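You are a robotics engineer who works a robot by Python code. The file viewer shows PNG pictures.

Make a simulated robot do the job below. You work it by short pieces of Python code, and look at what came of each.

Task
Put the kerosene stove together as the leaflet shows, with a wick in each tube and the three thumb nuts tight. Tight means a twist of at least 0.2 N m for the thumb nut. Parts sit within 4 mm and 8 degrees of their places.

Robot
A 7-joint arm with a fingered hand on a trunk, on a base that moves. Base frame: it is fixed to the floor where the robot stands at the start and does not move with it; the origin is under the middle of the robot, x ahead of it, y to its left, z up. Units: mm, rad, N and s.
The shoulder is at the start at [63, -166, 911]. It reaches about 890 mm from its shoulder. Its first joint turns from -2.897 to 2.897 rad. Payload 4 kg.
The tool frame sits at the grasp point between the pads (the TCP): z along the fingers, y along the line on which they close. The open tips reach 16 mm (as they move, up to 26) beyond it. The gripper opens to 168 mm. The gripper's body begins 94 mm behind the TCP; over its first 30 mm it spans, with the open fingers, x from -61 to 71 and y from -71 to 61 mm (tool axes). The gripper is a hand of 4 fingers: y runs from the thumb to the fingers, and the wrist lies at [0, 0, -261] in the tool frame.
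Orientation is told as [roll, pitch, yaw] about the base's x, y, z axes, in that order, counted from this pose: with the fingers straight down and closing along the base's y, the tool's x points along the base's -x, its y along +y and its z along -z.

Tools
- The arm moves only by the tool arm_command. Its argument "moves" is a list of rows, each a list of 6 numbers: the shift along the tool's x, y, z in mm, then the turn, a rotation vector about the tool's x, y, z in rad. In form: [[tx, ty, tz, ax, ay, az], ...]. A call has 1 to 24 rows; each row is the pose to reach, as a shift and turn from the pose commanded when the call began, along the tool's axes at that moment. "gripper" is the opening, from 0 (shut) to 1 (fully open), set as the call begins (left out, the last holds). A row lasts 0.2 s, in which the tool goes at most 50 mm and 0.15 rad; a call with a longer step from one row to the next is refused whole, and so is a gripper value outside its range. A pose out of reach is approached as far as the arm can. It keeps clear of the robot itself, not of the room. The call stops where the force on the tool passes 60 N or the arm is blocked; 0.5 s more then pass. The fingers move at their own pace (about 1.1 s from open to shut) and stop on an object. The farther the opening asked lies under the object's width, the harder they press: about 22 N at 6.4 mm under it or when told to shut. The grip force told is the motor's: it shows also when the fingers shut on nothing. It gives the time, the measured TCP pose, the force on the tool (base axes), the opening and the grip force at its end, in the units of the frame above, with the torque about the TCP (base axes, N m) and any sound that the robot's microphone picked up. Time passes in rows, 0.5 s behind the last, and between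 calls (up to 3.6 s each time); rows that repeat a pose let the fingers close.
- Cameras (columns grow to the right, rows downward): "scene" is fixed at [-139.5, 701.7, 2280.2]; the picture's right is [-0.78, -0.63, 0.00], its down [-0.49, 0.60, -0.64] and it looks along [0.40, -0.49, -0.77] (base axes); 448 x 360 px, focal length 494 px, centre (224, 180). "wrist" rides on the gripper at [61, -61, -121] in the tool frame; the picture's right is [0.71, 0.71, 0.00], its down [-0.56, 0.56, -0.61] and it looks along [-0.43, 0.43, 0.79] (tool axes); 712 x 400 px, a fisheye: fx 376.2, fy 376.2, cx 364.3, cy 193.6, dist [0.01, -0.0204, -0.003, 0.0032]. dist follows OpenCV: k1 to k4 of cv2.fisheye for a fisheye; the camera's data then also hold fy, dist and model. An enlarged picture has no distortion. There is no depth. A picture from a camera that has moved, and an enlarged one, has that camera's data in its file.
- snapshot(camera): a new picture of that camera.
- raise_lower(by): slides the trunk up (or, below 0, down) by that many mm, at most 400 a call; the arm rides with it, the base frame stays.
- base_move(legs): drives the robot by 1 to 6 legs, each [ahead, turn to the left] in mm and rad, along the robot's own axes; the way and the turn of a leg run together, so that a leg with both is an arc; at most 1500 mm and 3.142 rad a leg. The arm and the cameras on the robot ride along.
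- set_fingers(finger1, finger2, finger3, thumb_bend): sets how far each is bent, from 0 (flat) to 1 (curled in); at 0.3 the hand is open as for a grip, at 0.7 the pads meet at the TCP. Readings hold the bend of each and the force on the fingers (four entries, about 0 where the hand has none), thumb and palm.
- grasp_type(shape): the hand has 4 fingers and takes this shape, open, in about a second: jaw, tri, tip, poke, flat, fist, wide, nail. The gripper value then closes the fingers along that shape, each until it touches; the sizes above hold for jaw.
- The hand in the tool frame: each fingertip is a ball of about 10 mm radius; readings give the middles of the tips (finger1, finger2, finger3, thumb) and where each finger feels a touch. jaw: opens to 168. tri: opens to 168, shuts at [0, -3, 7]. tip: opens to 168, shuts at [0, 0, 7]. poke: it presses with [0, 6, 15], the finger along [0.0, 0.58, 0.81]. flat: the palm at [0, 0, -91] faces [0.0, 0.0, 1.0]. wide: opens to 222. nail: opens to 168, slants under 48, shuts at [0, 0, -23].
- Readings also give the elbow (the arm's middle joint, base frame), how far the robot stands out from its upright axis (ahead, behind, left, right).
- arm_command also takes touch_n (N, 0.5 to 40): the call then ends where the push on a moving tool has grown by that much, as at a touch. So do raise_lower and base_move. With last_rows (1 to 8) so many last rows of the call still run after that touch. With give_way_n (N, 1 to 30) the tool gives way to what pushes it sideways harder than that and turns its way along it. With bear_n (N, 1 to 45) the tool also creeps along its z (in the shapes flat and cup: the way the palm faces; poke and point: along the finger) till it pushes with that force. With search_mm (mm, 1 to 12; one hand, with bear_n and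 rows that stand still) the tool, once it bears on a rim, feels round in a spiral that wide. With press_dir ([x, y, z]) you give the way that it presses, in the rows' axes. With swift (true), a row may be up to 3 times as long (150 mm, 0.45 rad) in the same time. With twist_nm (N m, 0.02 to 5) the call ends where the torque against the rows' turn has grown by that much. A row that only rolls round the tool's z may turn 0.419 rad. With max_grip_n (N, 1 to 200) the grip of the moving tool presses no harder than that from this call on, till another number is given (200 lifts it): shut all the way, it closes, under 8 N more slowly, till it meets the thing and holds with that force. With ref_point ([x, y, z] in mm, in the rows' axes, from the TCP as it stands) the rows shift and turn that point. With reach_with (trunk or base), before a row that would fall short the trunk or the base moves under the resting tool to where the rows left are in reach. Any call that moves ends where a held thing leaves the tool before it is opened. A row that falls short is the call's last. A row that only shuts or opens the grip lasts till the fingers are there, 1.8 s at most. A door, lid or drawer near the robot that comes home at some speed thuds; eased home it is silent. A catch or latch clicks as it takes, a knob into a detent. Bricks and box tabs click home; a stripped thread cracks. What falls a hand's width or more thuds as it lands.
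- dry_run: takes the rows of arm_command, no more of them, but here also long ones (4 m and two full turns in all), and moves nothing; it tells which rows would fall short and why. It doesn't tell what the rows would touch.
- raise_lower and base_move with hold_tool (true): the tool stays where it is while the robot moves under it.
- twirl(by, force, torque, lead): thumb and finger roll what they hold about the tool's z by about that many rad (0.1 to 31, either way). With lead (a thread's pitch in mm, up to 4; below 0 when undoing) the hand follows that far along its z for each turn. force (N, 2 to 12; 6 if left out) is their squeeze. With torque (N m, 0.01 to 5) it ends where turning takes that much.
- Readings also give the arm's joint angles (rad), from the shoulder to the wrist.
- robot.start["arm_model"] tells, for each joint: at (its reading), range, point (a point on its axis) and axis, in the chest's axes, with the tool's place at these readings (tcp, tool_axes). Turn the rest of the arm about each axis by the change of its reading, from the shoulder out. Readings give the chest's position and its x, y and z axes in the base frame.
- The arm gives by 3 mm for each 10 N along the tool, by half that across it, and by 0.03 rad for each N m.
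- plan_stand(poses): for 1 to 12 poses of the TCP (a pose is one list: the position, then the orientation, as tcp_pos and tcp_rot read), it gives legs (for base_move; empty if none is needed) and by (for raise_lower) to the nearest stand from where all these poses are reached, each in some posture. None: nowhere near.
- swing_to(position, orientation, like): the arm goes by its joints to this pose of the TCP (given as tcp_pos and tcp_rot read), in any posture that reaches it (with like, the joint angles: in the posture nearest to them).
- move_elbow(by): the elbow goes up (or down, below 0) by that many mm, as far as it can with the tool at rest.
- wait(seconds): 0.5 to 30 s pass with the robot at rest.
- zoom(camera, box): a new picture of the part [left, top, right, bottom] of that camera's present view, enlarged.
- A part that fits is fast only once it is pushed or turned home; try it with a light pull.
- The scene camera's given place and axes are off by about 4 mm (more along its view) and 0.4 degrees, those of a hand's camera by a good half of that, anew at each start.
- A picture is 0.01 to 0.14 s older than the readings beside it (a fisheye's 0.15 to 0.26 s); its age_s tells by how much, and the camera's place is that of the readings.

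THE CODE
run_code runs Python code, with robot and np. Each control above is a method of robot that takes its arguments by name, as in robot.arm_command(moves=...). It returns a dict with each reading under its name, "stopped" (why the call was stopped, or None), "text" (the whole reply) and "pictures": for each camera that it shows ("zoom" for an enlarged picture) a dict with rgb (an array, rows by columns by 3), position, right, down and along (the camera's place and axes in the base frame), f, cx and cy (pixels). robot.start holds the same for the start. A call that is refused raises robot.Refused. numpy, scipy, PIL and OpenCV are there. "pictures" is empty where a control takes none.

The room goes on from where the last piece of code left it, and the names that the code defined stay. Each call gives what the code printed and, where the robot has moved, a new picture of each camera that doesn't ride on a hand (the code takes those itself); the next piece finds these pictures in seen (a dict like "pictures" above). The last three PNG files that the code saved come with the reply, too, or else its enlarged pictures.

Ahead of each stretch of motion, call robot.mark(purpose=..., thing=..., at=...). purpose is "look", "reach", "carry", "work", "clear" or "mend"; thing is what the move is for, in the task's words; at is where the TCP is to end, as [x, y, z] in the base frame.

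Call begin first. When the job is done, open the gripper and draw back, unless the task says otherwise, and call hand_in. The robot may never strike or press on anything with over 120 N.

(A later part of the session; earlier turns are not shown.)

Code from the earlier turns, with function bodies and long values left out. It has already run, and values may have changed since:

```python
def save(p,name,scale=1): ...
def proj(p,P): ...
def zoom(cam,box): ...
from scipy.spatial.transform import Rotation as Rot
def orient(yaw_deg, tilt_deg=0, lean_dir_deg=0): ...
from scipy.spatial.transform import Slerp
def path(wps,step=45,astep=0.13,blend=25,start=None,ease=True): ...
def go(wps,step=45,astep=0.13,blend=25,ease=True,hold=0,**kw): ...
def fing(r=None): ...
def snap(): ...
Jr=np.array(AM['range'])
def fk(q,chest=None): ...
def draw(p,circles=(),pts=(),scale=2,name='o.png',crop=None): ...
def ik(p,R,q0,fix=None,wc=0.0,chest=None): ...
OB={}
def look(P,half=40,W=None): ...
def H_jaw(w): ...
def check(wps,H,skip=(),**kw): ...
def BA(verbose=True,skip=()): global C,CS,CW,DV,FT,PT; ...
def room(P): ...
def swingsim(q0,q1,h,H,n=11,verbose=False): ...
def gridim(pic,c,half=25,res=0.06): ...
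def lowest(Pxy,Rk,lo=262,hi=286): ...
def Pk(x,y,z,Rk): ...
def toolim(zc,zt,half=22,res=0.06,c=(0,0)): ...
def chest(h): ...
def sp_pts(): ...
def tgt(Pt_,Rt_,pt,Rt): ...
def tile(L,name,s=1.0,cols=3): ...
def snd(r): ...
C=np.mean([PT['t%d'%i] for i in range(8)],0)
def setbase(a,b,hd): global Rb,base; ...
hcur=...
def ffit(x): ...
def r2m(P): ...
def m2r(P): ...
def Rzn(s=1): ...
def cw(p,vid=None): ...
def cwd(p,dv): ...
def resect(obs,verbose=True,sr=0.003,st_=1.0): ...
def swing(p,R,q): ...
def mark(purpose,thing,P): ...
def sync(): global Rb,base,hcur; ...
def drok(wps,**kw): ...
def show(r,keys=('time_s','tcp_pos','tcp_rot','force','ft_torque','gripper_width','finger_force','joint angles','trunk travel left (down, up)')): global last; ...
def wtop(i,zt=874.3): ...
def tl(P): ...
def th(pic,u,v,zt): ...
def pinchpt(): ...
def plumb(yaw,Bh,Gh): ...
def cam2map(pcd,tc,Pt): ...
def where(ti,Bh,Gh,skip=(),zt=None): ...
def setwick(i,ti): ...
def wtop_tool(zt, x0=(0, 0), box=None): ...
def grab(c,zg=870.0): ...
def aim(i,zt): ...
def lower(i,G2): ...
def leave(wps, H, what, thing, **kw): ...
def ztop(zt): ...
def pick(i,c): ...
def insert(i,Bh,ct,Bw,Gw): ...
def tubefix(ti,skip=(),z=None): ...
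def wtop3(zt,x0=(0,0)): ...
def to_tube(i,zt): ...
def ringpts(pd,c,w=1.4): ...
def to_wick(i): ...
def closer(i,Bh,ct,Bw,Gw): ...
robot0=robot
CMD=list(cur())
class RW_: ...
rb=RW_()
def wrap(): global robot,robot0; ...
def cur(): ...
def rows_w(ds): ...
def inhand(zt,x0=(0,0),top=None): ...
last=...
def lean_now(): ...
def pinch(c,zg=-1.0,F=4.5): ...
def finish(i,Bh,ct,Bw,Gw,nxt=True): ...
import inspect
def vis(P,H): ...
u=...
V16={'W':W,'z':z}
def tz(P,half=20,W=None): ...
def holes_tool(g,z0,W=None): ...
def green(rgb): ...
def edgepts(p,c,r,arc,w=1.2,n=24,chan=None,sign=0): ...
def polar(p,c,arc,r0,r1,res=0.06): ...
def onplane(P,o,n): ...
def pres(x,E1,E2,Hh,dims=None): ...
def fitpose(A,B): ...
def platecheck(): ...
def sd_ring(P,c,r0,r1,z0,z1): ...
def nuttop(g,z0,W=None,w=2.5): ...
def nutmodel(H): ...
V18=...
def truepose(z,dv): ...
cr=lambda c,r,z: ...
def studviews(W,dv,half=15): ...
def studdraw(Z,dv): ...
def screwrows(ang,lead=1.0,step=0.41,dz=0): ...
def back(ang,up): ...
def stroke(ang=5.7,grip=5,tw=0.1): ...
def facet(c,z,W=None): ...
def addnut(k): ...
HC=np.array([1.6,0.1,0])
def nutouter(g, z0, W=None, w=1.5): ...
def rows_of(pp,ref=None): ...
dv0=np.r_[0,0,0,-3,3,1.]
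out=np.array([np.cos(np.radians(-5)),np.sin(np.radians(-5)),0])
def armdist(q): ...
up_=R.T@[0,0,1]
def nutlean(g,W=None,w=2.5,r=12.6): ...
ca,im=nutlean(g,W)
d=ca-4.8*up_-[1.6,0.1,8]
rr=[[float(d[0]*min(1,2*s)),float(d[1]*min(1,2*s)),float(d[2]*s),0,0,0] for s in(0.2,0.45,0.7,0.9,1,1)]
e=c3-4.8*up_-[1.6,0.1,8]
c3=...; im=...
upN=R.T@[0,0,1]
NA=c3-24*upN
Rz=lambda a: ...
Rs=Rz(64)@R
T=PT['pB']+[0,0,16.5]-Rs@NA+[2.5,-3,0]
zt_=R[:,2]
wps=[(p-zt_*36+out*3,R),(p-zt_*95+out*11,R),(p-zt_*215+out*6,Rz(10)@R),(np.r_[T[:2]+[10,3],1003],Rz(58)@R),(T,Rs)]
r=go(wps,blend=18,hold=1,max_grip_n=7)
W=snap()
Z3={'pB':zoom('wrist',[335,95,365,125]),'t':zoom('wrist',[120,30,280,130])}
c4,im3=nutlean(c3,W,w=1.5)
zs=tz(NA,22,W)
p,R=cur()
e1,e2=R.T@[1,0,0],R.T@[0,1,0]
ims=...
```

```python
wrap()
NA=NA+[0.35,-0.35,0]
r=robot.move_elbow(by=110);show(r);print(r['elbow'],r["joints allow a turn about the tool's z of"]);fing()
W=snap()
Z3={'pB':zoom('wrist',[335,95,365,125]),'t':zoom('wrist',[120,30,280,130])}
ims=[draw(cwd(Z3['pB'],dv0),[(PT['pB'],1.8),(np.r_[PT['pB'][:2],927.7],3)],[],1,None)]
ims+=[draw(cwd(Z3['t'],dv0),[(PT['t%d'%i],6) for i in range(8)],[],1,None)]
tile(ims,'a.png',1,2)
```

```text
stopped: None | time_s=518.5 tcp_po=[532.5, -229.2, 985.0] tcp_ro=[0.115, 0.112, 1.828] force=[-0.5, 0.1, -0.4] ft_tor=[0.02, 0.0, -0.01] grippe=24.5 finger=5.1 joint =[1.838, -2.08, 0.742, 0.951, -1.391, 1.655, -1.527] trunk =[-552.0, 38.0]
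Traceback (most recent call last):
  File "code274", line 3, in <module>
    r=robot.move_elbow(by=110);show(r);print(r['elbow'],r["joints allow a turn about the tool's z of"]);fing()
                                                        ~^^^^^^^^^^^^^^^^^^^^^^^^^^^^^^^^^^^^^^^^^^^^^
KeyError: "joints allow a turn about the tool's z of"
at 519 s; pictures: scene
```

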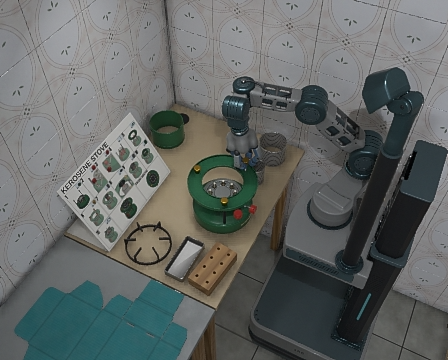

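```python
wrap();print(r['text'].split('\n')[-2:])
p,R=cur();q=np.array(last['joint angles']);ch=chest(hcur)
for j1 in (2.2,2.0,1.8,1.6,1.4,1.2,1.0,0.8,0.6):
    q_,e=ik(p,R,q if j1>=1.8 else q_,fix={0:j1},chest=ch);print(j1,q_.round(2),round(e,2),fk(q_,ch)[2][3].round(0))
for j4 in (1.0,1.3,1.6,1.9,2.1,2.3):
    q_,e=ik(p,R,q if j4==1.0 else q_,fix={3:j4},chest=ch);print('j4',j4,q_.round(2),round(e,2),fk(q_,ch)[2][3].round(0))
print('upright')
for j4 in (1.0,1.3,1.6,1.9,2.1,2.3):
    q_,e=ik(p-[0,0,26],orient(105),q if j4==1.0 else q_,fix={3:j4},chest=ch);print('j4',j4,q_.round(2),round(e,2),fk(q_,ch)[2][3].round(0))
```

```text
['chest axes: [[0.9743, 0.2251, 0.0], [-0.2251, 0.9743, 0.0], [0.0, 0.0, 1.0]]', 'stops so far: 2']
2.2 [ 2.18 -2.36  0.79  0.84 -0.99  1.67 -1.99] 7.65 [ 345. -362. 1222.]
2.0 [ 2.   -2.23  0.76  0.91 -1.11  1.67 -1.82] 0.0 [ 364. -363. 1229.]
1.8 [ 1.8  -2.05  0.73  0.96 -1.43  1.65 -1.48] 0.0 [ 390. -364. 1235.]
1.6 [ 1.61 -1.89  0.67  1.06 -1.47  1.65 -1.41] 11.93 [ 409. -361. 1246.]
1.4 [ 1.42 -1.73  0.6   1.17 -1.47  1.65 -1.38] 25.76 [ 425. -355. 1260.]
1.2 [ 1.23 -1.55  0.51  1.29 -1.47  1.65 -1.37] 39.59 [ 437. -348. 1275.]
1.0 [ 1.04 -1.35  0.41  1.41 -1.47  1.65 -1.37] 52.94 [ 444. -341. 1289.]
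0.8 [ 0.84 -1.12  0.29  1.55 -1.47  1.65 -1.4 ] 65.15 [ 444. -333. 1304.]
0.6 [ 0.64 -0.84  0.16  1.68 -1.47  1.66 -1.47] 75.33 [ 434. -324. 1317.]
j4 1.0 [ 1.74 -2.    0.71  1.   -1.47  1.65 -1.43] 3.02 [ 396. -364. 1238.]
j4 1.3 [ 1.38 -1.68  0.52  1.26 -1.47  1.64 -1.39] 32.78 [ 420. -361. 1272.]
j4 1.6 [ 1.52 -2.05  0.31  1.6   0.23  1.38 -2.87] 0.0 [ 339. -373. 1302.]
j4 1.9 [ 1.14 -1.7   0.08  1.9   0.15  1.32 -2.75] 0.0 [ 353. -382. 1322.]
j4 2.1 [ 0.84 -1.4  -0.1   2.1   0.14  1.3  -2.75] 0.0 [ 353. -380. 1328.]
j4 2.3 [ 0.47 -0.94 -0.32  2.3   0.2   1.31 -2.88] 0.0 [ 336. -361. 1324.]
upright
j4 1.0 [ 2.23 -2.36  0.72  1.   -0.67  1.48 -2.39] 33.56 [ 330. -372. 1236.]
j4 1.3 [ 2.09 -2.36  0.54  1.32 -0.1   1.32 -2.82] 17.41 [ 309. -371. 1270.]
j4 1.6 [ 1.88 -2.24  0.36  1.6  -0.    1.18 -2.81] 0.0 [ 303. -386. 1296.]
j4 1.9 [ 1.46 -1.91  0.14  1.9  -0.    1.1  -2.72] 0.0 [ 324. -401. 1318.]
j4 2.1 [ 1.17 -1.65 -0.03  2.1  -0.    1.07 -2.69] 0.0 [ 331. -406. 1326.]
j4 2.3 [ 0.85 -1.32 -0.22  2.3  -0.    1.07 -2.71] 0.0 [ 329. -402. 1327.]
at 519 s; pictures: none, as the robot has not moved
```

```python
wrap()
p,R=cur();pe=np.r_[PT['pB'][:2]+[2,-2],958]
for ps in (105,130,160):
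    pp=[(p+[0,0,-13],R),(p+[0,0,-26],R)]+path([(pe,orient(ps))],start=(p+[0,0,-26],R))
    n0=len(pp);pp+=[(pe,orient(ps-a)) for a in np.linspace(0,335,24-n0+1)[1:]]
    print(ps,n0,robot.dry_run(moves=rows_of(pp))['text'].split('fingertips')[0])
q_=q.copy()
for s in np.linspace(0,1,6):
    Rm=Slerp([0,1],Rot.from_matrix([R,orient(105)]))(s).as_matrix()
    q_,e=ik(pe,Rm,q_,chest=ch);print(q_.round(2),round(e,2))
```

```text
105 4 would fall short: row 4, 5, 6, 7, 8, 9, 10, 11, 12, 13, 14, 15, 16, 17, 18, 19, 20, 21, 22, 23, 24 (row 4: joint 2, 5 at its end (1 is at the shoulder); short by 2.0 mm and 0.052 rad; another posture of the arm reaches the last pose; with reach_with the robot looks for a place from which the rows are in reach)

130 7 would fall short: row 6, 7, 8, 9, 10, 11, 12, 13, 14, 15, 16, 17, 18, 19, 20, 21, 22, 23, 24 (row 6: joint 2, 5 at its end (1 is at the shoulder); short by 2.0 mm and 0.122 rad; another posture of the arm reaches the last pose; with reach_with the robot looks for a place from which the rows are in reach)

160 11 would fall short: row 8, 9, 10, 11, 12, 13, 14, 15, 16, 17, 18, 19, 20, 21, 22, 23, 24 (row 8: joint 2, 5 at its end (1 is at the shoulder); short by 2.0 mm and 0.122 rad; another posture of the arm reaches the last pose; with reach_with the robot looks for a place from which the rows are in reach)

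[ 1.96 -2.17  0.86  0.83 -1.47  1.66 -1.48] 0.0
[ 2.05 -2.23  0.88  0.79 -1.47  1.64 -1.51] 0.0
[ 2.14 -2.29  0.9   0.74 -1.47  1.63 -1.55] 0.0
[ 2.23 -2.35  0.93  0.69 -1.47  1.61 -1.59] 0.0
[ 2.26 -2.36  0.93  0.67 -1.47  1.59 -1.61] 3.95
[ 2.28 -2.36  0.94  0.66 -1.47  1.57 -1.63] 8.52
at 519 s; pictures: scene
```

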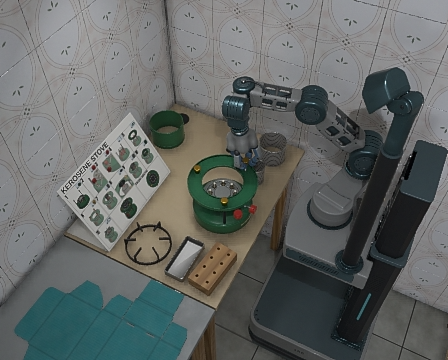

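```python
wrap()
p,R=cur();Hh=nutmodel(H_jaw(28))
for dz in (0,15,30):
    qg,e=ik(p+[0,0,dz],R,[0.84,-1.4,-0.1,2.1,0.14,1.3,-2.75],fix={0:0.85},chest=ch);print(dz,qg.round(2),e)
    swingsim(q,qg,hcur,Hh,n=21)
    print(np.array([fk(q+s*(qg-q),ch)[0]-p for s in np.linspace(0,1,9)]).round(0).tolist())
```

```text
0 [ 0.85 -1.4  -0.1   2.1   0.14  1.3  -2.75] 2.1922814231962524e-08
min room/things/self [130  14 192] off line 42 sink 0 end [388. -14. 985.]
[[-0.0, -1.0, -2.0], [-6.0, 12.0, 9.0], [-9.0, 23.0, 16.0], [-10.0, 31.0, 20.0], [-10.0, 35.0, 21.0], [-9.0, 35.0, 19.0], [-6.0, 29.0, 14.0], [-3.0, 17.0, 8.0], [0.0, -0.0, -0.0]]
15 [ 0.85 -1.41 -0.11  2.06  0.17  1.35 -2.77] 2.927806672314602e-07
min room/things/self [130  14 192] off line 36 sink 0 end [ 388.  -14. 1000.]
[[-0.0, -1.0, -2.0], [-4.0, 11.0, 10.0], [-7.0, 21.0, 20.0], [-8.0, 29.0, 26.0], [-7.0, 33.0, 29.0], [-6.0, 32.0, 29.0], [-4.0, 26.0, 26.0], [-2.0, 16.0, 21.0], [-0.0, -0.0, 15.0]]
30 [ 0.85 -1.42 -0.12  2.02  0.22  1.4  -2.8 ] 8.07713730747538e-07
min room/things/self [130  14 192] off line 32 sink 0 end [ 388.  -14. 1015.]
[[-0.0, -1.0, -2.0], [-3.0, 11.0, 12.0], [-4.0, 20.0, 23.0], [-4.0, 27.0, 31.0], [-4.0, 30.0, 36.0], [-3.0, 30.0, 38.0], [-2.0, 24.0, 37.0], [-1.0, 15.0, 35.0], [-0.0, 0.0, 30.0]]
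at 519 s; pictures: none, as the robot has not moved
```

```python
wrap()
p,R=cur();qg,e=ik(p+[0,0,2],R,[0.84,-1.4,-0.1,2.1,0.14,1.3,-2.75],fix={0:0.85},chest=ch)
mark('mend','thumb nut',p+[0,0,2])
r=swing(p+[0,0,2],R,qg);fing();print(r['elbow'])
W=snap()
u=proj(cwd(W,dv0),PT['pB']-[0,0,4]);Z3={'pB':zoom('wrist',[u[0]-15,u[1]-15,u[0]+15,u[1]+15]),'t':zoom('wrist',[120,30,280,130])}
ims=[draw(cwd(Z3['pB'],dv0),[(PT['pB'],1.8),(np.r_[PT['pB'][:2],927.7],3)],[],1,None)]
ims+=[draw(cwd(Z3['t'],dv0),[(PT['t%d'%i],6) for i in range(8)],[],1,None)]
p,R=cur();e1,e2=R.T@[1,0,0],R.T@[0,1,0];zs=tz(NA-[0,0,8],30,W)
ims.append(draw(zs,[(NA,9,(e1,e2)),(NA+14.5*upN,12.7,(e1,e2)),(NA+24*upN,12.7,(e1,e2))],[],1,None))
tile(ims,'a.png',1,2)
```

```text
Traceback (most recent call last):
  File "code278", line 4, in <module>
    r=swing(p+[0,0,2],R,qg);fing();print(r['elbow'])
  File "code159", line 26, in swing
    r=robot.swing_to(position=[float(x) for x in m2r(p)],orientation=[float(x) for x in rpy_of(Rzn(-1)@R)],like=[float(x) for x in q]);show(r);return r
  File "code191", line 18, in swing_to
    r=robot0.swing_to(**kw)
Refused: it found no way there; nothing moved
at 519 s; pictures: scene
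```

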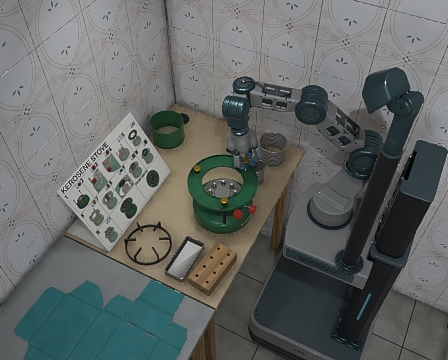

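```python
wrap()
p,R=cur();qg,e=ik(p+[0,0,35],R,[0.84,-1.4,-0.1,2.1,0.14,1.3,-2.75],fix={0:0.85},chest=ch)
mark('mend','thumb nut',p+[0,0,35])
try: r=swing(p+[0,0,35],R,qg);fing();print(r['elbow'])
except robot0.Refused as e: print('refused',e)
```

```text
refused it found no way there; nothing moved
at 519 s; pictures: scene
```

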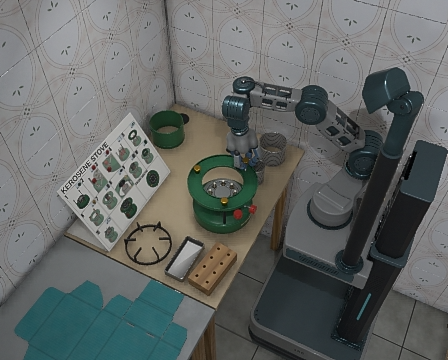

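```python
wrap()
p,R=cur();wps=[(p+[0,0,45],R)];drok(wps)
mark('mend','thumb nut',p+[0,0,45])
r=go(wps,step=25);p,R=cur();q=np.array(last['joint angles'])
qg,e=ik(p,R,[0.84,-1.4,-0.1,2.1,0.14,1.3,-2.75],fix={0:0.85},chest=ch);print(qg.round(2),e);swingsim(q,qg,hcur,Hh,n=21)
try: r=swing(p,R,qg);fing();print(r['elbow'])
except robot0.Refused as e: print('refused',e)
```

```text
stopped: None | time_s=519.6 tcp_po=[531.4, -229.3, 1029.8] tcp_ro=[0.115, 0.11, 1.828] force=[-0.7, 0.7, -1.4] ft_tor=[-0.02, 0.01, -0.01] grippe=24.5 finger=4.9 joint =[1.649, -1.936, 0.525, 1.152, -1.166, 1.653, -1.709] trunk =[-552.0, 38.0]
[ 0.85 -1.44 -0.14  1.98  0.27  1.45 -2.85] 1.8151608480549736e-06
min room/things/self [130  56 213] off line 26 sink 0 end [ 387.  -14. 1030.]
refused it found no way there; nothing moved
at 520 s; pictures: scene
```

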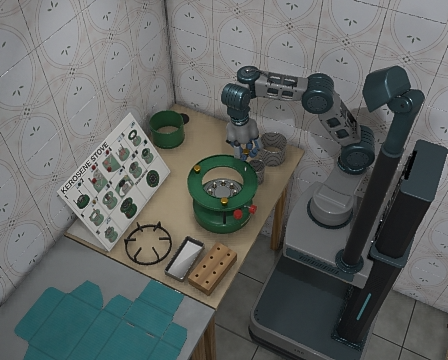

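```python
wrap()
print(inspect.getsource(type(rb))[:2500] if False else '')
p,R=cur();q=np.array(last['joint angles']);done=False
for dps,j1 in ((-25,0.85),(-25,1.2),(-50,0.85),(-50,1.2)):
    R2=Rz(dps)@R;p2=PT['pB']+[0,0,45]-R2@NA+[2.5,-3,0]
    qg,e=ik(p2,R2,[0.84,-1.4,-0.1,2.1,0.14,1.3,-2.75-np.radians(dps)],fix={0:j1},chest=ch);print(dps,qg.round(2),round(e,3));swingsim(q,qg,hcur,Hh,n=21)
    mark('mend','thumb nut',p2)
    try: r=swing(p2,R2,qg);fing();print(r['elbow']);done=True;break
    except robot0.Refused as e: print('refused',e)
```

```text
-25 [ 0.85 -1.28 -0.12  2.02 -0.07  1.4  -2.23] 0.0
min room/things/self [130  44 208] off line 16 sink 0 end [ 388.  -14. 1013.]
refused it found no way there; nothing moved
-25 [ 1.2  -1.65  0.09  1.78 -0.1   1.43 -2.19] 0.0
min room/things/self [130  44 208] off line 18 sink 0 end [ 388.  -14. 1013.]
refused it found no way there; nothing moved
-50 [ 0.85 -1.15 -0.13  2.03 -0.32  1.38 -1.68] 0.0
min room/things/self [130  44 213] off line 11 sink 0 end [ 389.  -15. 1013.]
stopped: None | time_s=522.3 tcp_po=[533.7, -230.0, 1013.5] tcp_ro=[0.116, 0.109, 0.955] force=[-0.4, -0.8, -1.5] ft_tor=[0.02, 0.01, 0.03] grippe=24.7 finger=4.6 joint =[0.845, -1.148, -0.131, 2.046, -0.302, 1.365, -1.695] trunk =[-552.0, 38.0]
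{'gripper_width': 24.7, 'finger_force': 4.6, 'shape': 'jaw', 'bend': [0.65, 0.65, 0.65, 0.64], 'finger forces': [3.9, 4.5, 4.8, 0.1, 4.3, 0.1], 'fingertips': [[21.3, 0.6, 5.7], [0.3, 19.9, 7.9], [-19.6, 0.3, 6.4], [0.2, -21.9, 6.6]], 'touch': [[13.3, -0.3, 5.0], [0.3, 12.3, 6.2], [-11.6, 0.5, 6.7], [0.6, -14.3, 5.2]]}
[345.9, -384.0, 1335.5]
at 522 s; pictures: scene
```

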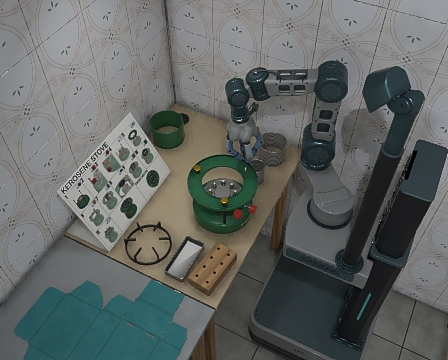

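```python
wrap()
W=snap();save(W,'b.png',1.5)
Z3=studviews(W,dv0);Z3={'pB':Z3['pB'],'t':look([*C[:2],862],70,W)}
ims=[draw(cwd(Z3['pB'],dv0),[(PT['pB'],1.8),(np.r_[PT['pB'][:2],927.7],3)],[],1,None)]
ims+=[draw(cwd(Z3['t'],dv0),[(PT['t%d'%i],6) for i in range(8)],[],1,None)]
p,R=cur();e1,e2=R.T@[1,0,0],R.T@[0,1,0];zs=tz(NA-[0,0,12],34,W)
ims.append(draw(zs,[(NA,9,(e1,e2)),(NA+14.5*upN,12.7,(e1,e2)),(NA+24*upN,12.7,(e1,e2))],[],1,None))
tile(ims,'a.png',1,2)
```

```text
at 522 s; pictures: b.png, a.png
```

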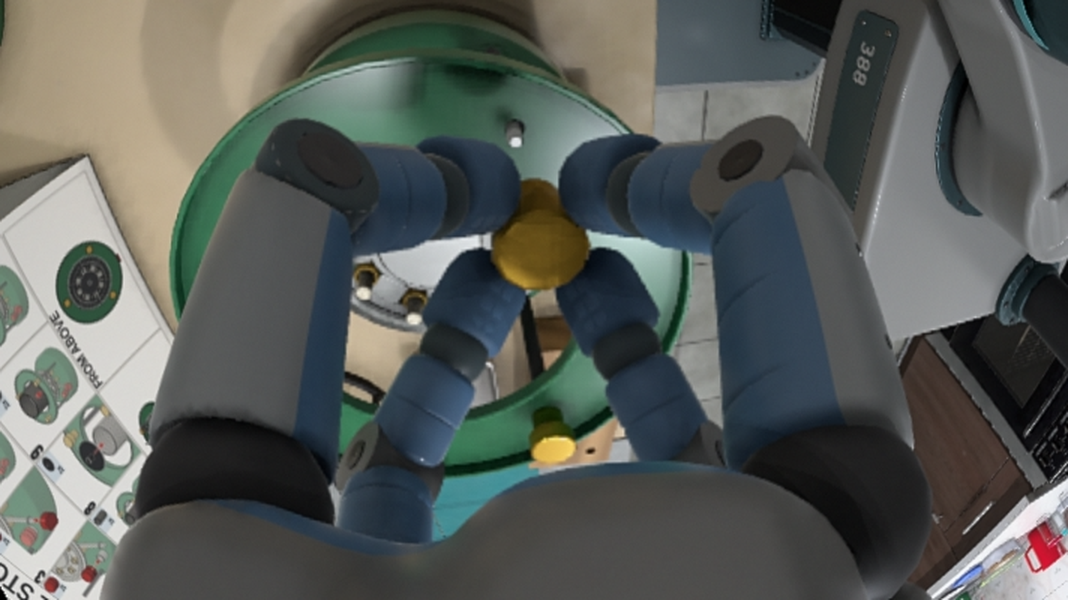

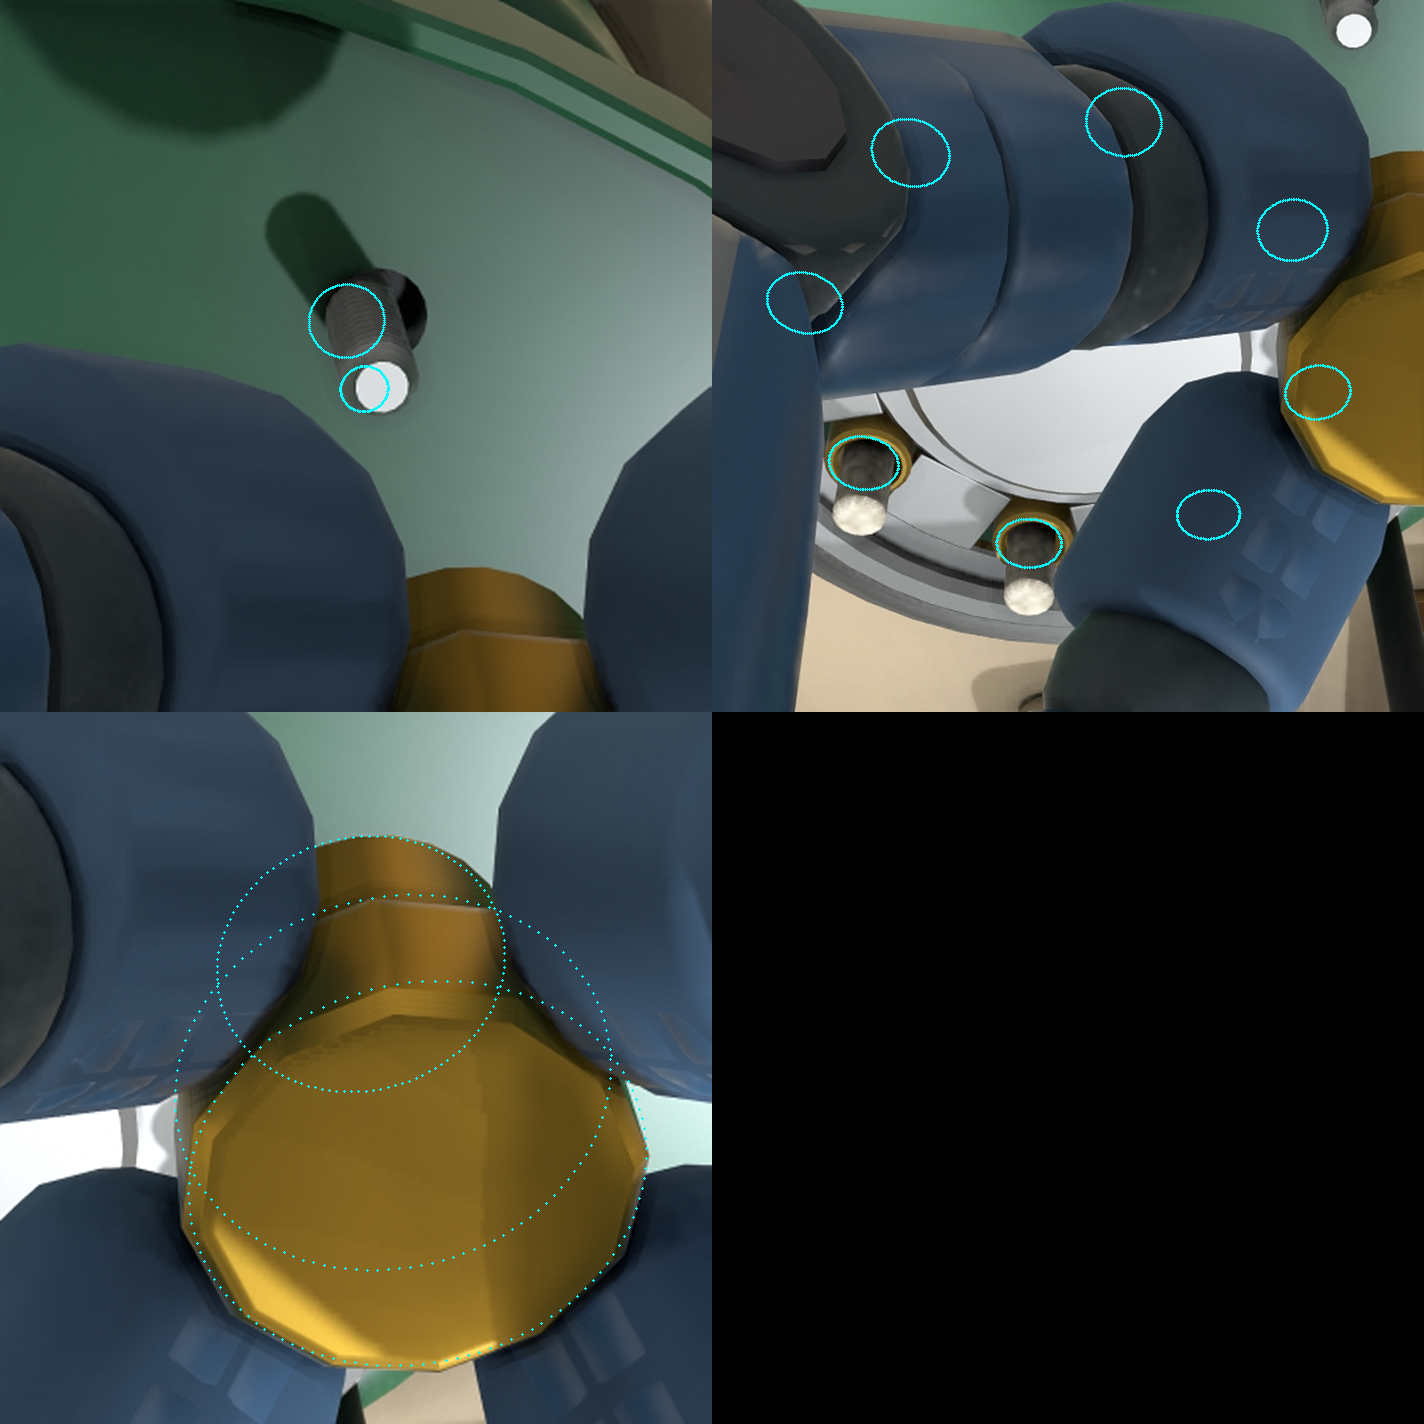

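```python
wrap()
obs=[(Z3['pB'],PT['pB'],382,386.5,2),(Z3['t'],PT['t6'],867.5-712,459,2),(Z3['t'],PT['t5'],1032-712,538.5,2)]
dv=resect(obs,sr=0.003,st_=3.0)
pt,Rt=truepose(W,dv);e=pt+Rt@NA-PT['pB'];print('nut bottom - tip',e.round(2),'nut axis',(Rt@upN).round(3))
assert np.linalg.norm(e[:2])<5
c=np.r_[-e[:2],0];dz=e[2]-17
mark('carry','thumb nut',cur()[0]+c-[0,0,e[2]+9])
r=robot.arm_command(moves=rows_w([c*0.5+[0,0,-dz*0.3],c+[0,0,-dz*0.7],c+[0,0,-dz],c+[0,0,-dz]]));show(r)
W=snap();Z3=studviews(W,dv);Z3={'pB':Z3['pB'],'t':look((PT['t5']+PT['t6'])/2,35,W),'C':look(np.r_[PT['pC'][:2],945],22,W)}
ims=[draw(cwd(Z3['pB'],dv),[(PT['pB'],1.8),(np.r_[PT['pB'][:2],927.7],3)],[],1,None)]
ims+=[draw(cwd(Z3['t'],dv),[(PT['t%d'%i],6) for i in range(8)],[],1,None),draw(cwd(Z3['C'],dv),[(np.r_[PT['pC'][:2],951.8],12.7),(np.r_[PT['pC'][:2],927.8],9)],[],1,None)]
tile(ims,'a.png',1,2)
```

```text
resect [2.6 1.6 3.5] [-1.14  2.88  0.95] res 0.5
nut bottom - tip [ 0.94  0.06 47.18] nut axis [ 0.   -0.01  1.  ]
stopped: None | time_s=523.6 tcp_po=[531.8, -232.4, 983.0] tcp_ro=[0.116, 0.109, 0.957] force=[0.4, -0.4, -0.7] ft_tor=[0.0, 0.01, 0.01] grippe=24.3 finger=5.0 joint =[0.855, -1.185, -0.106, 2.124, -0.213, 1.262, -1.765] trunk =[-552.0, 38.0]
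at 524 s; pictures: scene, a.png
```

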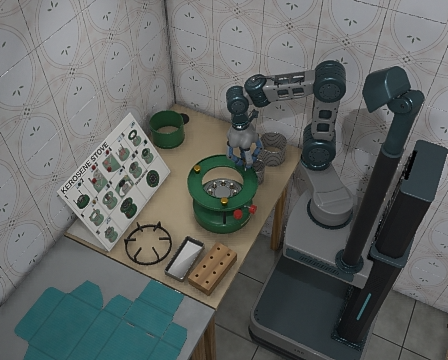

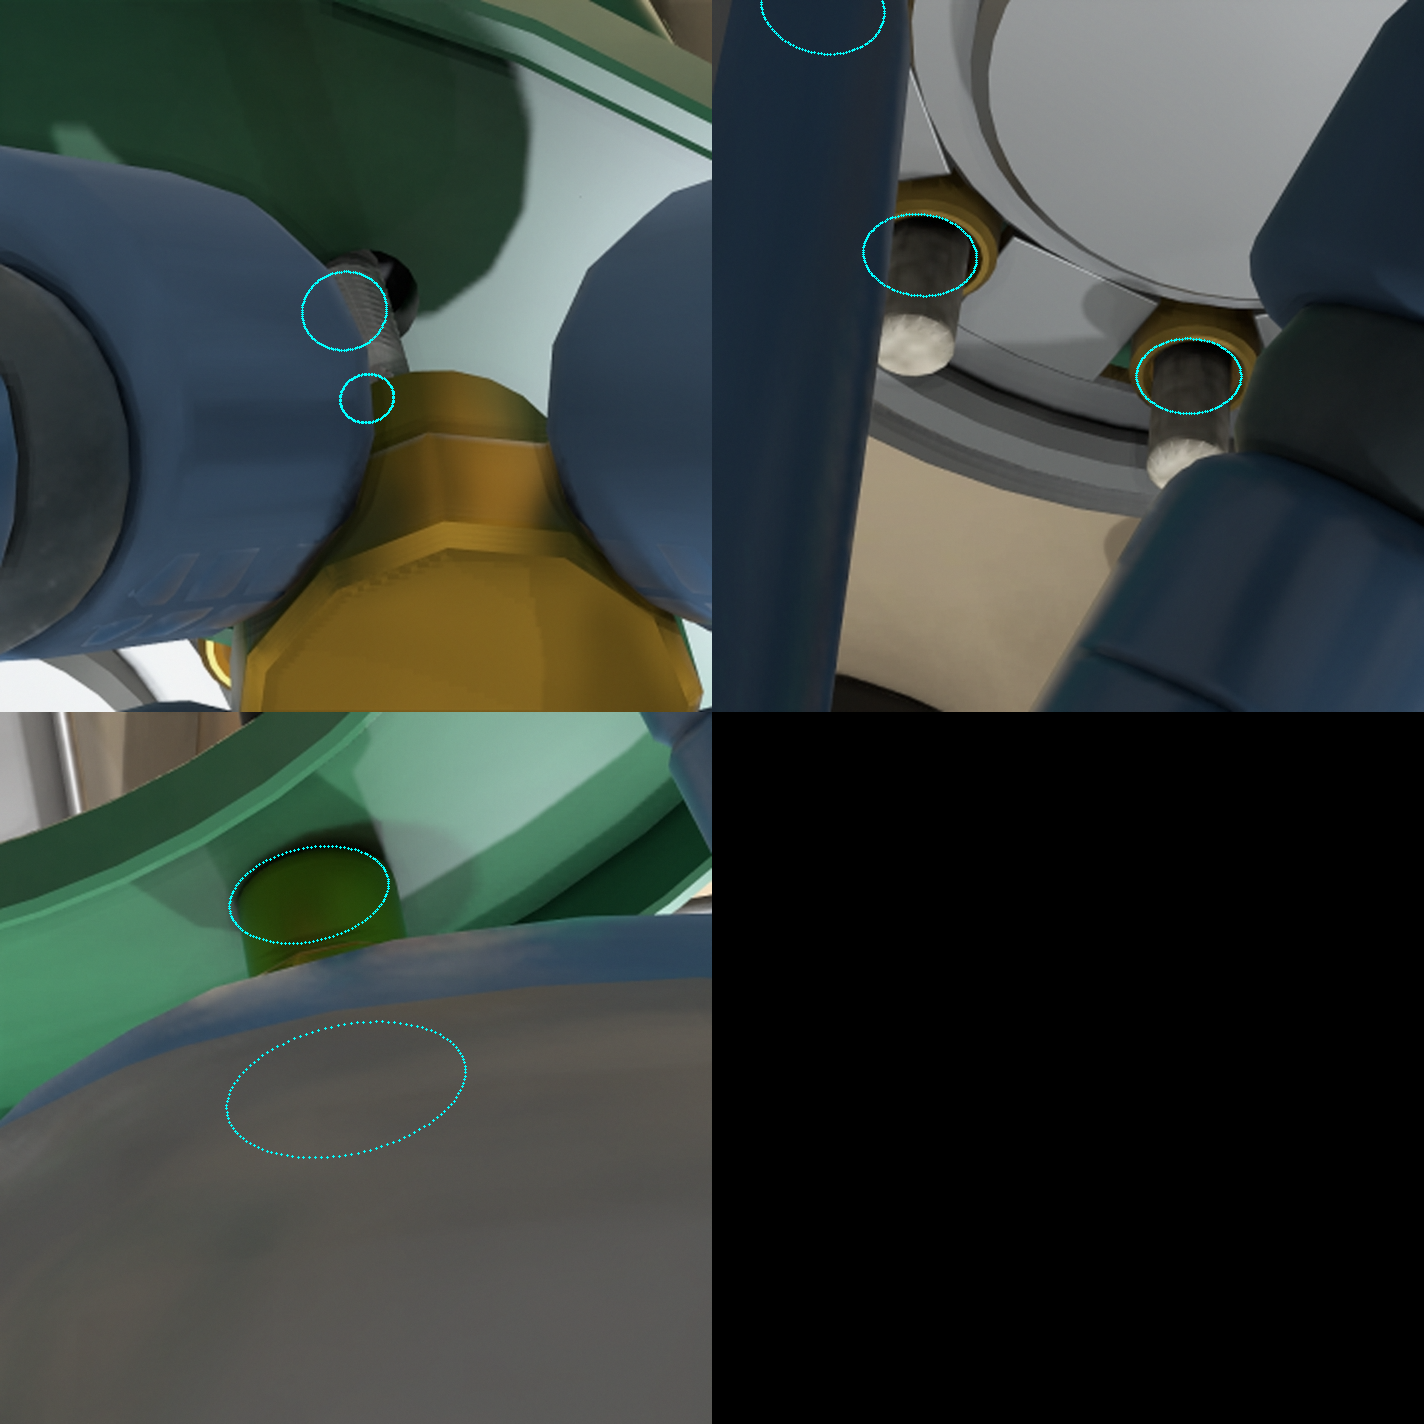

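```python
wrap()
obs=[(Z3['pB'],np.r_[PT['pB'][:2],927.7],349,299,3),(Z3['t'],PT['t6'],923-712,250,3),(Z3['t'],PT['t5'],1192-712,372,3),(Z3['C'],np.r_[PT['pC'][:2],927.8],311,894-712,3)]
dv=resect(obs,sr=0.003,st_=3.0)
pt,Rt=truepose(W,dv);e=pt+Rt@NA-PT['pB'];print('nut bottom - tip',e.round(2))
assert np.linalg.norm(e[:2])<2.5
c=np.r_[-e[:2],0];h0=e[2]
r=robot.arm_command(moves=rows_w([c+[0,0,-d] for d in [h0*0.25,h0*0.5,h0*0.8]+[h0+k for k in(0,2,4.5,7,8.5,10,11.5)]]),touch_n=3.5);show(r);fing();print(r['text'].split('\n')[-1])
W=snap();pt,Rt=truepose(W,dv);e=pt+Rt@NA-PT['pB'];print('nut bottom - tip',e.round(2))
p,R=cur();e1,e2=R.T@[1,0,0],R.T@[0,1,0];zs=tz(NA-[0,0,12],34,W)
tile([draw(zs,[(NA,9,(e1,e2)),(NA+14.5*upN,12.7,(e1,e2)),(NA+24*upN,12.7,(e1,e2))],[],1,None)],'a.png',0.8)
```

```text
resect [ 1.  -0.3  3.2] [-1.37  4.09  1.18] res 0.6
nut bottom - tip [-0.9  -0.28 16.03]
stopped: stopped in row 10: the force on the tool changed by as much  | time_s=526.3 tcp_po=[534.4, -230.1, 956.8] tcp_ro=[0.114, 0.109, 0.957] force=[-0.1, -0.3, 2.2] ft_tor=[0.02, -0.01, -0.03] grippe=22.6 finger=6.8 joint =[0.855, -1.197, -0.068, 2.176, -0.168, 1.171, -1.799] trunk =[-551.0, 39.0]
{'gripper_width': 22.6, 'finger_force': 6.8, 'shape': 'jaw', 'bend': [0.65, 0.65, 0.65, 0.64], 'finger forces': [5.2, 5.8, 6.5, 0.0, 6.4, 0.0], 'fingertips': [[21.3, 0.6, 5.7], [-0.1, 19.5, 7.0], [-19.5, 0.6, 7.1], [-0.3, -19.9, 5.3]], 'touch': [[14.5, 0.3, 6.0], [0.3, 12.8, 6.7], [-10.9, -0.3, 7.0], [-0.4, -12.6, 6.3]]}
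stopped in row 10: the force on the tool changed by as much as was asked; the commanded pose now lies on the row's line, as far along as the tool got
nut bottom - tip [-0.07  1.57 -7.59]
at 526 s; pictures: scene, a.png
```

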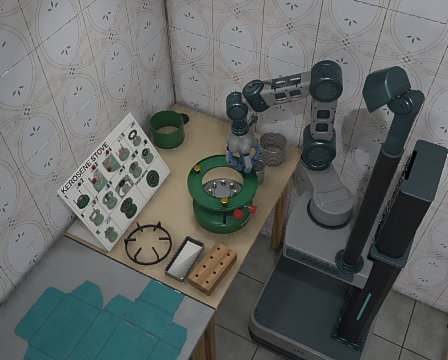

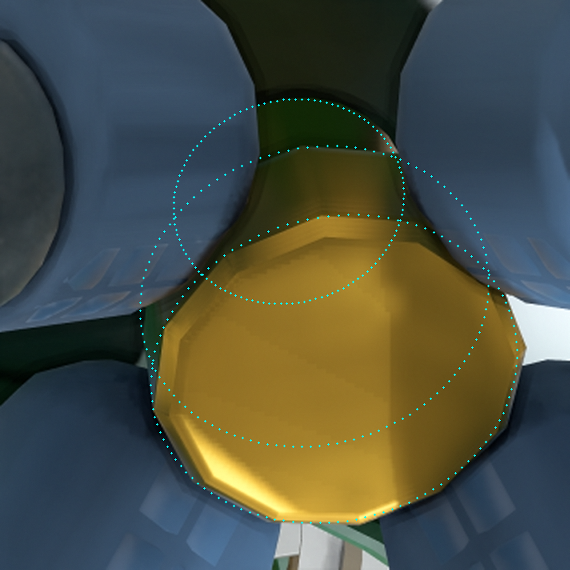

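```python
wrap()
Pc,Rc=CMD;hd=Pc+Rc@[0.3,-0.7,7];ps0=np.degrees(last['tcp_rot'][2])
Ru=orient(ps0+8);pu=hd+[0,0,7.0]
pp=[(Pc,Rc)]+[((Pc+(pu-Pc)*s),Slerp([0,1],Rot.from_matrix([Rc,Ru]))(s).as_matrix()) for s in(0.5,1)]+[(pu,orient(a)) for a in np.linspace(ps0+8,112,4)[1:]]
pp+=[pp[-1]]
test=rows_of(pp+[(pu,orient(112-a)) for a in np.linspace(0,338,16)[1:]]);print(robot.dry_run(moves=test)['text'].split('fingertips')[0])
mark('work','thumb nut',pu)
r=robot.arm_command(moves=rows_of(pp),gripper=36/168);show(r);fing();print(r["joints allow a turn about the tool's z of"])
c2,r2,im=nuttop(HC,3);c2,im=nutouter(c2,3,w=2.5);tile([im],'a.png',0.8)
```

```text
every row is in reach

stopped: None | time_s=528.9 tcp_po=[532.7, -230.0, 957.3] tcp_ro=[0.002, 0.001, 1.961] force=[0.0, 0.3, -0.8] ft_tor=[-0.04, 0.01, -0.01] grippe=37.8 finger=0.0 joint =[0.899, -1.372, -0.185, 2.281, -0.002, 1.045, -2.829] trunk =[-551.0, 39.0]
{'gripper_width': 37.8, 'finger_force': 0.0, 'shape': 'jaw', 'bend': [0.61, 0.61, 0.62, 0.61], 'finger forces': [0.1, 0.0, 0.0, 0.0, 0.0, 0.1], 'fingertips': [[28.2, -0.4, 6.1], [-0.4, 27.8, 7.1], [-26.8, 0.9, 7.4], [0.5, -28.0, 5.7]]}
[6.109, -0.175]
nut top [ 2.92 -0.6   3.  ] 12.29 0.18 68
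nut [ 3.17 -0.8   3.  ] 0.16 67
at 529 s; pictures: scene, a.png
```

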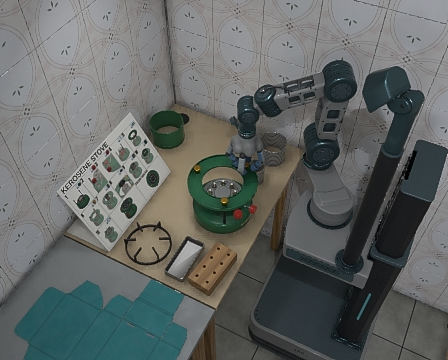

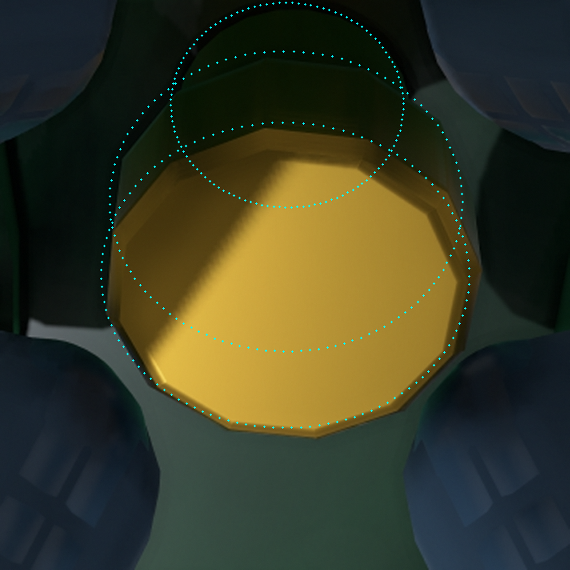

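```python
wrap()
rr=[[1.0,0,0,0,0,0]]*2+[[1.0]+x[1:] for x in screwrows(5.9,dz=0.3)]
r=robot.arm_command(moves=rr,gripper=0,max_grip_n=5,twist_nm=0.1);show(r);fing()
ims=[]
if not r['stopped'] and np.linalg.norm(r['force'])<6:
  for up in (1.25,0.95):
    r=back(5.9,up)
    c2,im=nutouter(HC,4,w=2.5);ims.append(im)
    assert not r['stopped'] and np.linalg.norm(c2[:2]-HC[:2])<3
    r=stroke(5.9)
    if r['stopped'] or np.linalg.norm(r['force'])>6:break
  tile(ims,'b.png',0.6)
```

```text
stopped: None | time_s=532.7 tcp_po=[533.3, -232.3, 956.6] tcp_ro=[0.001, -0.006, 2.339] force=[-1.3, 1.7, -0.5] ft_tor=[0.01, 0.06, 0.0] grippe=22.9 finger=5.0 joint =[0.543, -0.894, -0.4, 2.47, -0.009, 1.075, 2.957] trunk =[-551.0, 39.0]
{'gripper_width': 22.9, 'finger_force': 5.0, 'shape': 'jaw', 'bend': [0.65, 0.65, 0.65, 0.64], 'finger forces': [4.9, 4.3, 5.5, 0.0, 3.6, 0.1], 'fingertips': [[20.2, 0.0, 6.7], [-0.3, 21.5, 7.1], [-19.7, 1.0, 7.2], [0.1, -20.5, 6.2]], 'touch': [[12.9, 0.8, 7.2], [-0.9, 13.2, 7.3], [-11.5, -0.7, 7.5], [1.1, -12.6, 5.7]]}
stopped: None | time_s=537.1 tcp_po=[532.9, -231.2, 958.2] tcp_ro=[0.002, -0.004, 1.961] force=[0.2, -0.1, 0.6] ft_tor=[-0.01, -0.01, 0.01] grippe=34.3 finger=0.1 joint =[0.899, -1.361, -0.183, 2.281, -0.007, 1.045, -2.836] trunk =[-551.0, 39.0]
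nut [1.56 0.18 4.  ] 0.29 70
stopped: None | time_s=541.4 tcp_po=[533.2, -230.0, 956.0] tcp_ro=[-0.002, -0.002, 2.338] force=[-1.2, 2.3, 0.5] ft_tor=[0.02, -0.01, 0.08] grippe=20.3 finger=4.9 joint =[0.546, -0.902, -0.403, 2.471, -0.005, 1.072, 2.964] trunk =[-551.0, 39.0]
{'gripper_width': 20.3, 'finger_force': 4.9, 'shape': 'jaw', 'bend': [0.65, 0.65, 0.65, 0.65], 'finger forces': [4.3, 5.2, 5.1, 0.0, 5.4, 0.1], 'fingertips': [[19.7, 0.5, 7.4], [0.6, 21.4, 6.6], [-20.3, -0.7, 6.3], [-0.2, -19.1, 7.1]], 'touch': [[12.8, 0.8, 6.7], [-0.7, 12.2, 6.5], [-12.9, -1.0, 6.8], [1.0, -12.2, 6.9]]}
stops so far: 2
stopped: None | time_s=545.8 tcp_po=[532.9, -231.8, 957.0] tcp_ro=[-0.002, 0.002, 1.961] force=[0.8, 0.0, 1.8] ft_tor=[-0.01, 0.0, -0.01] grippe=34.6 finger=0.0 joint =[0.897, -1.367, -0.187, 2.285, 0.003, 1.042, -2.838] trunk =[-551.0, 39.0]
nut [ 0.99 -0.66  4.  ] 0.23 69
stopped: None | time_s=550.0 tcp_po=[533.9, -232.5, 956.3] tcp_ro=[-0.002, -0.002, 2.336] force=[-2.2, 1.8, 1.1] ft_tor=[0.01, 0.02, 0.03] grippe=20.6 finger=5.2 joint =[0.574, -0.942, -0.386, 2.457, -0.003, 1.068, 2.976] trunk =[-551.0, 39.0]
{'gripper_width': 20.6, 'finger_force': 5.2, 'shape': 'jaw', 'bend': [0.65, 0.65, 0.65, 0.65], 'finger forces': [3.8, 5.5, 5.4, 0.0, 4.5, 0.0], 'fingertips': [[19.8, 0.4, 7.2], [0.0, 21.5, 6.6], [-20.8, -0.1, 7.2], [-0.2, -20.1, 7.4]], 'touch': [[13.0, 0.3, 6.7], [-1.4, 13.1, 7.0], [-12.5, -1.4, 6.5], [1.1, -11.4, 6.4]]}
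stops so far: 2
at 550 s; pictures: scene, b.png
```

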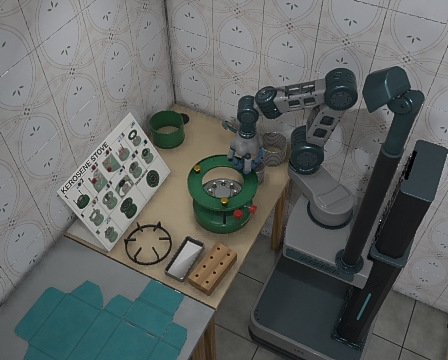

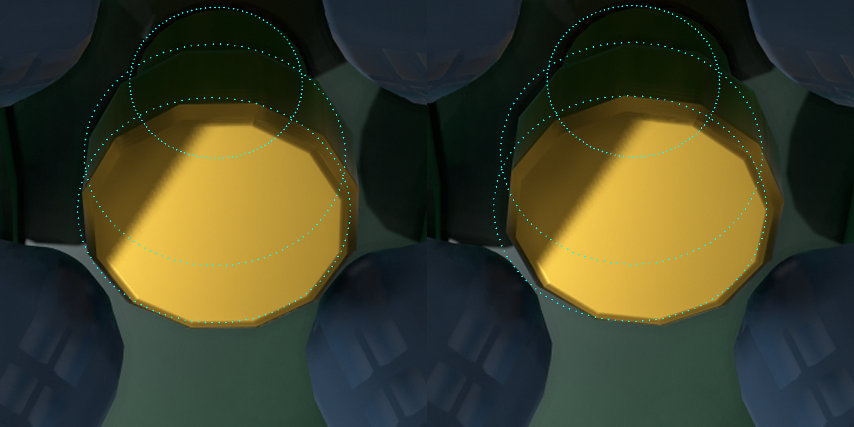

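```python
wrap()
ims=[]
for up,g,tw in ((0.75,5,0.1),(0.2,11,0.12)):
    r=back(5.9,up)
    c2,im=nutouter(HC+[0.5,0.3,0],5,w=1.2);ims.append(im)
    assert not r['stopped'] and np.linalg.norm(c2[:2]-HC[:2])<3
    r=stroke(5.9,g,tw)
    if r['stopped'] or np.linalg.norm(r['force'])>6:break
tile(ims,'b.png',0.6);print(r["joints allow a turn about the tool's z of"])
```

```text
stopped: None | time_s=554.3 tcp_po=[532.9, -232.1, 958.6] tcp_ro=[0.002, -0.003, 1.962] force=[0.6, -0.2, -0.4] ft_tor=[0.02, 0.0, -0.01] grippe=34.4 finger=0.0 joint =[0.906, -1.368, -0.183, 2.278, -0.007, 1.047, -2.838] trunk =[-551.0, 39.0]
nut [ 2.08 -0.42  5.  ] 0.12 69
stopped: None | time_s=558.5 tcp_po=[532.7, -230.8, 956.3] tcp_ro=[-0.003, -0.004, 2.339] force=[-0.5, 0.5, 0.5] ft_tor=[0.06, 0.04, 0.02] grippe=21.2 finger=3.5 joint =[0.564, -0.922, -0.396, 2.464, -0.01, 1.07, 2.969] trunk =[-551.0, 39.0]
{'gripper_width': 21.2, 'finger_force': 3.5, 'shape': 'jaw', 'bend': [0.65, 0.65, 0.65, 0.65], 'finger forces': [4.6, 5.4, 5.3, 0.0, 4.8, 0.1], 'fingertips': [[19.8, 0.0, 6.5], [-0.2, 19.4, 7.0], [-20.4, 0.1, 6.7], [0.1, -20.7, 7.2]], 'touch': [[13.3, 0.0, 6.1], [-0.6, 13.4, 7.5], [-13.3, 0.5, 7.2], [0.4, -12.4, 7.1]]}
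stops so far: 2
stopped: None | time_s=562.8 tcp_po=[532.8, -230.3, 956.7] tcp_ro=[-0.005, -0.002, 1.958] force=[-0.1, -0.9, 0.4] ft_tor=[-0.04, 0.0, -0.03] grippe=35.7 finger=0.1 joint =[0.908, -1.377, -0.183, 2.283, -0.002, 1.038, -2.833] trunk =[-551.0, 39.0]
nut [ 3.08 -1.28  5.  ] 0.11 70
stopped: stopped in row 13: the torque grew by the amount asked; the  | time_s=566.7 tcp_po=[532.5, -233.3, 956.3] tcp_ro=[0.001, -0.004, -2.168] force=[-0.3, 0.0, 0.0] ft_tor=[0.0, 0.0, -0.22] grippe=22.8 finger=11.5 joint =[0.731, -1.169, -0.29, 2.384, 0.005, 1.049, 1.258] trunk =[-551.0, 39.0]
{'gripper_width': 22.8, 'finger_force': 11.5, 'shape': 'jaw', 'bend': [0.65, 0.65, 0.65, 0.64], 'finger forces': [9.0, 9.8, 10.1, 0.0, 9.9, 0.1], 'fingertips': [[20.0, -0.6, 6.2], [0.0, 20.1, 5.7], [-19.2, -0.6, 6.2], [0.2, -19.3, 5.9]], 'touch': [[13.0, 0.2, 6.0], [0.7, 12.6, 5.5], [-12.4, 0.4, 6.0], [0.2, -13.1, 6.0]]}
stopped in row 13: the torque grew by the amount asked; the commanded pose is now the measured one
[1.92, -4.189]
at 567 s; pictures: scene, b.png
```

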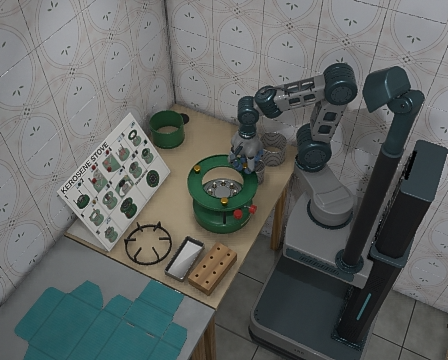

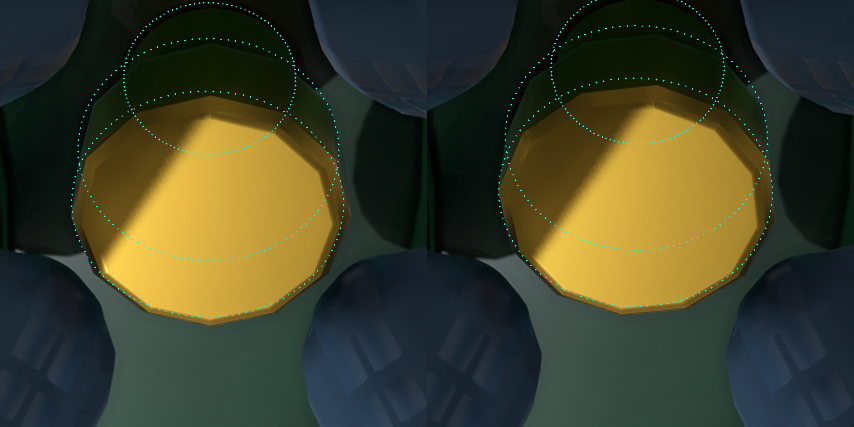

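```python
wrap()
c2=HC+[0.6,0,5];o1=facet(c2,5)
r=robot.arm_command(moves=[[0,0,0,0,0,0.05*i] for i in range(1,8)]+[[0,0,0,0,0,0.35]]*3,max_grip_n=16);show(r);fing()
o2=facet(c2,5);tile([np.clip(o1*1.3,0,255).astype(np.uint8),np.clip(o2*1.3,0,255).astype(np.uint8)],'b.png',0.8)
```

```text
stopped: None | time_s=568.8 tcp_po=[532.4, -233.3, 956.2] tcp_ro=[0.002, -0.001, -2.502] force=[0.5, 0.1, 0.4] ft_tor=[0.05, -0.01, 0.43] grippe=22.5 finger=15.8 joint =[0.693, -1.121, -0.312, 2.403, 0.005, 1.052, 1.58] trunk =[-551.0, 39.0]
{'gripper_width': 22.5, 'finger_force': 15.8, 'shape': 'jaw', 'bend': [0.65, 0.65, 0.66, 0.64], 'finger forces': [15.1, 15.6, 14.7, 0.0, 15.3, 0.0], 'fingertips': [[20.0, -0.6, 6.2], [0.8, 19.3, 5.5], [-19.2, -0.6, 6.2], [0.2, -19.3, 5.9]], 'touch': [[13.1, 1.6, 6.2], [0.1, 13.1, 6.4], [-13.3, -0.6, 5.7], [0.7, -12.8, 6.6]]}
at 569 s; pictures: scene, b.png
```

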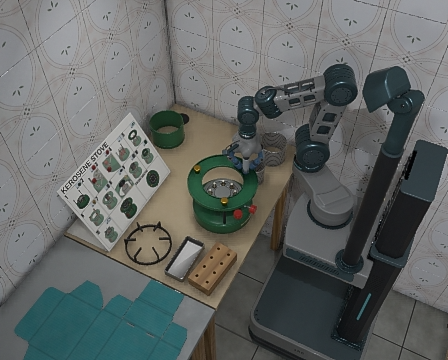

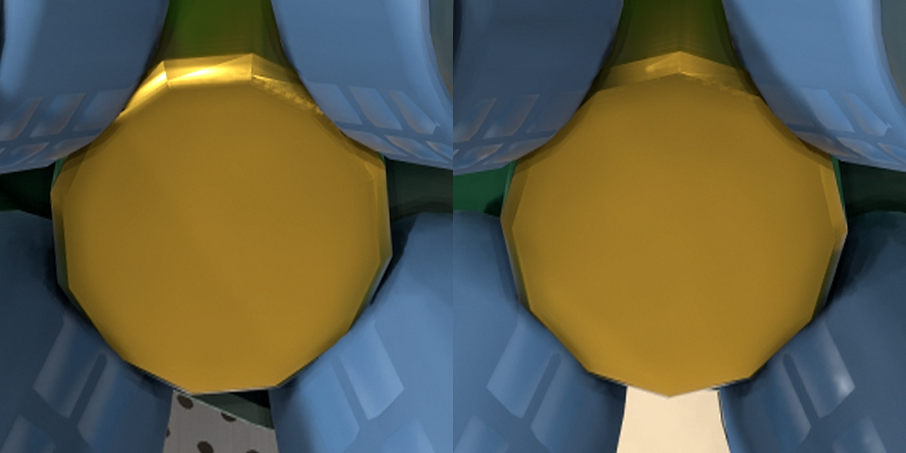

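```python
wrap()
addnut('pB');W=snap();save(W,'b.png',1.5)
ims=[]
pi_=cwd(V18['inner'],V18['dv']);po_=cwd(V18['outer'],V18['dv'])
ims.append(draw(pi_,[((557.6,-334.5,760.5),33),((557.6,-334.5,840.5),33)],[],1,None))
ims.append(draw(po_,[((582,-477.5,760.5),55),((582,-477.5,840.5),55)],[],1,None))
zi=look([557.6,-334.5,810],60,W);ims.append(draw(cwd(zi,dv0),[((557.6,-334.5,760.5),33),((557.6,-334.5,840.5),33)],[],1,None))
ims.append(draw(cwd(V16['z'],V16['dv']),[((*C[:2],864),29.5),((*C[:2],858),30),((*C[:2],858),37)],[],1,None))
tile(ims,'a.png',1,2)
```

```text
at 569 s; pictures: b.png, a.png
```

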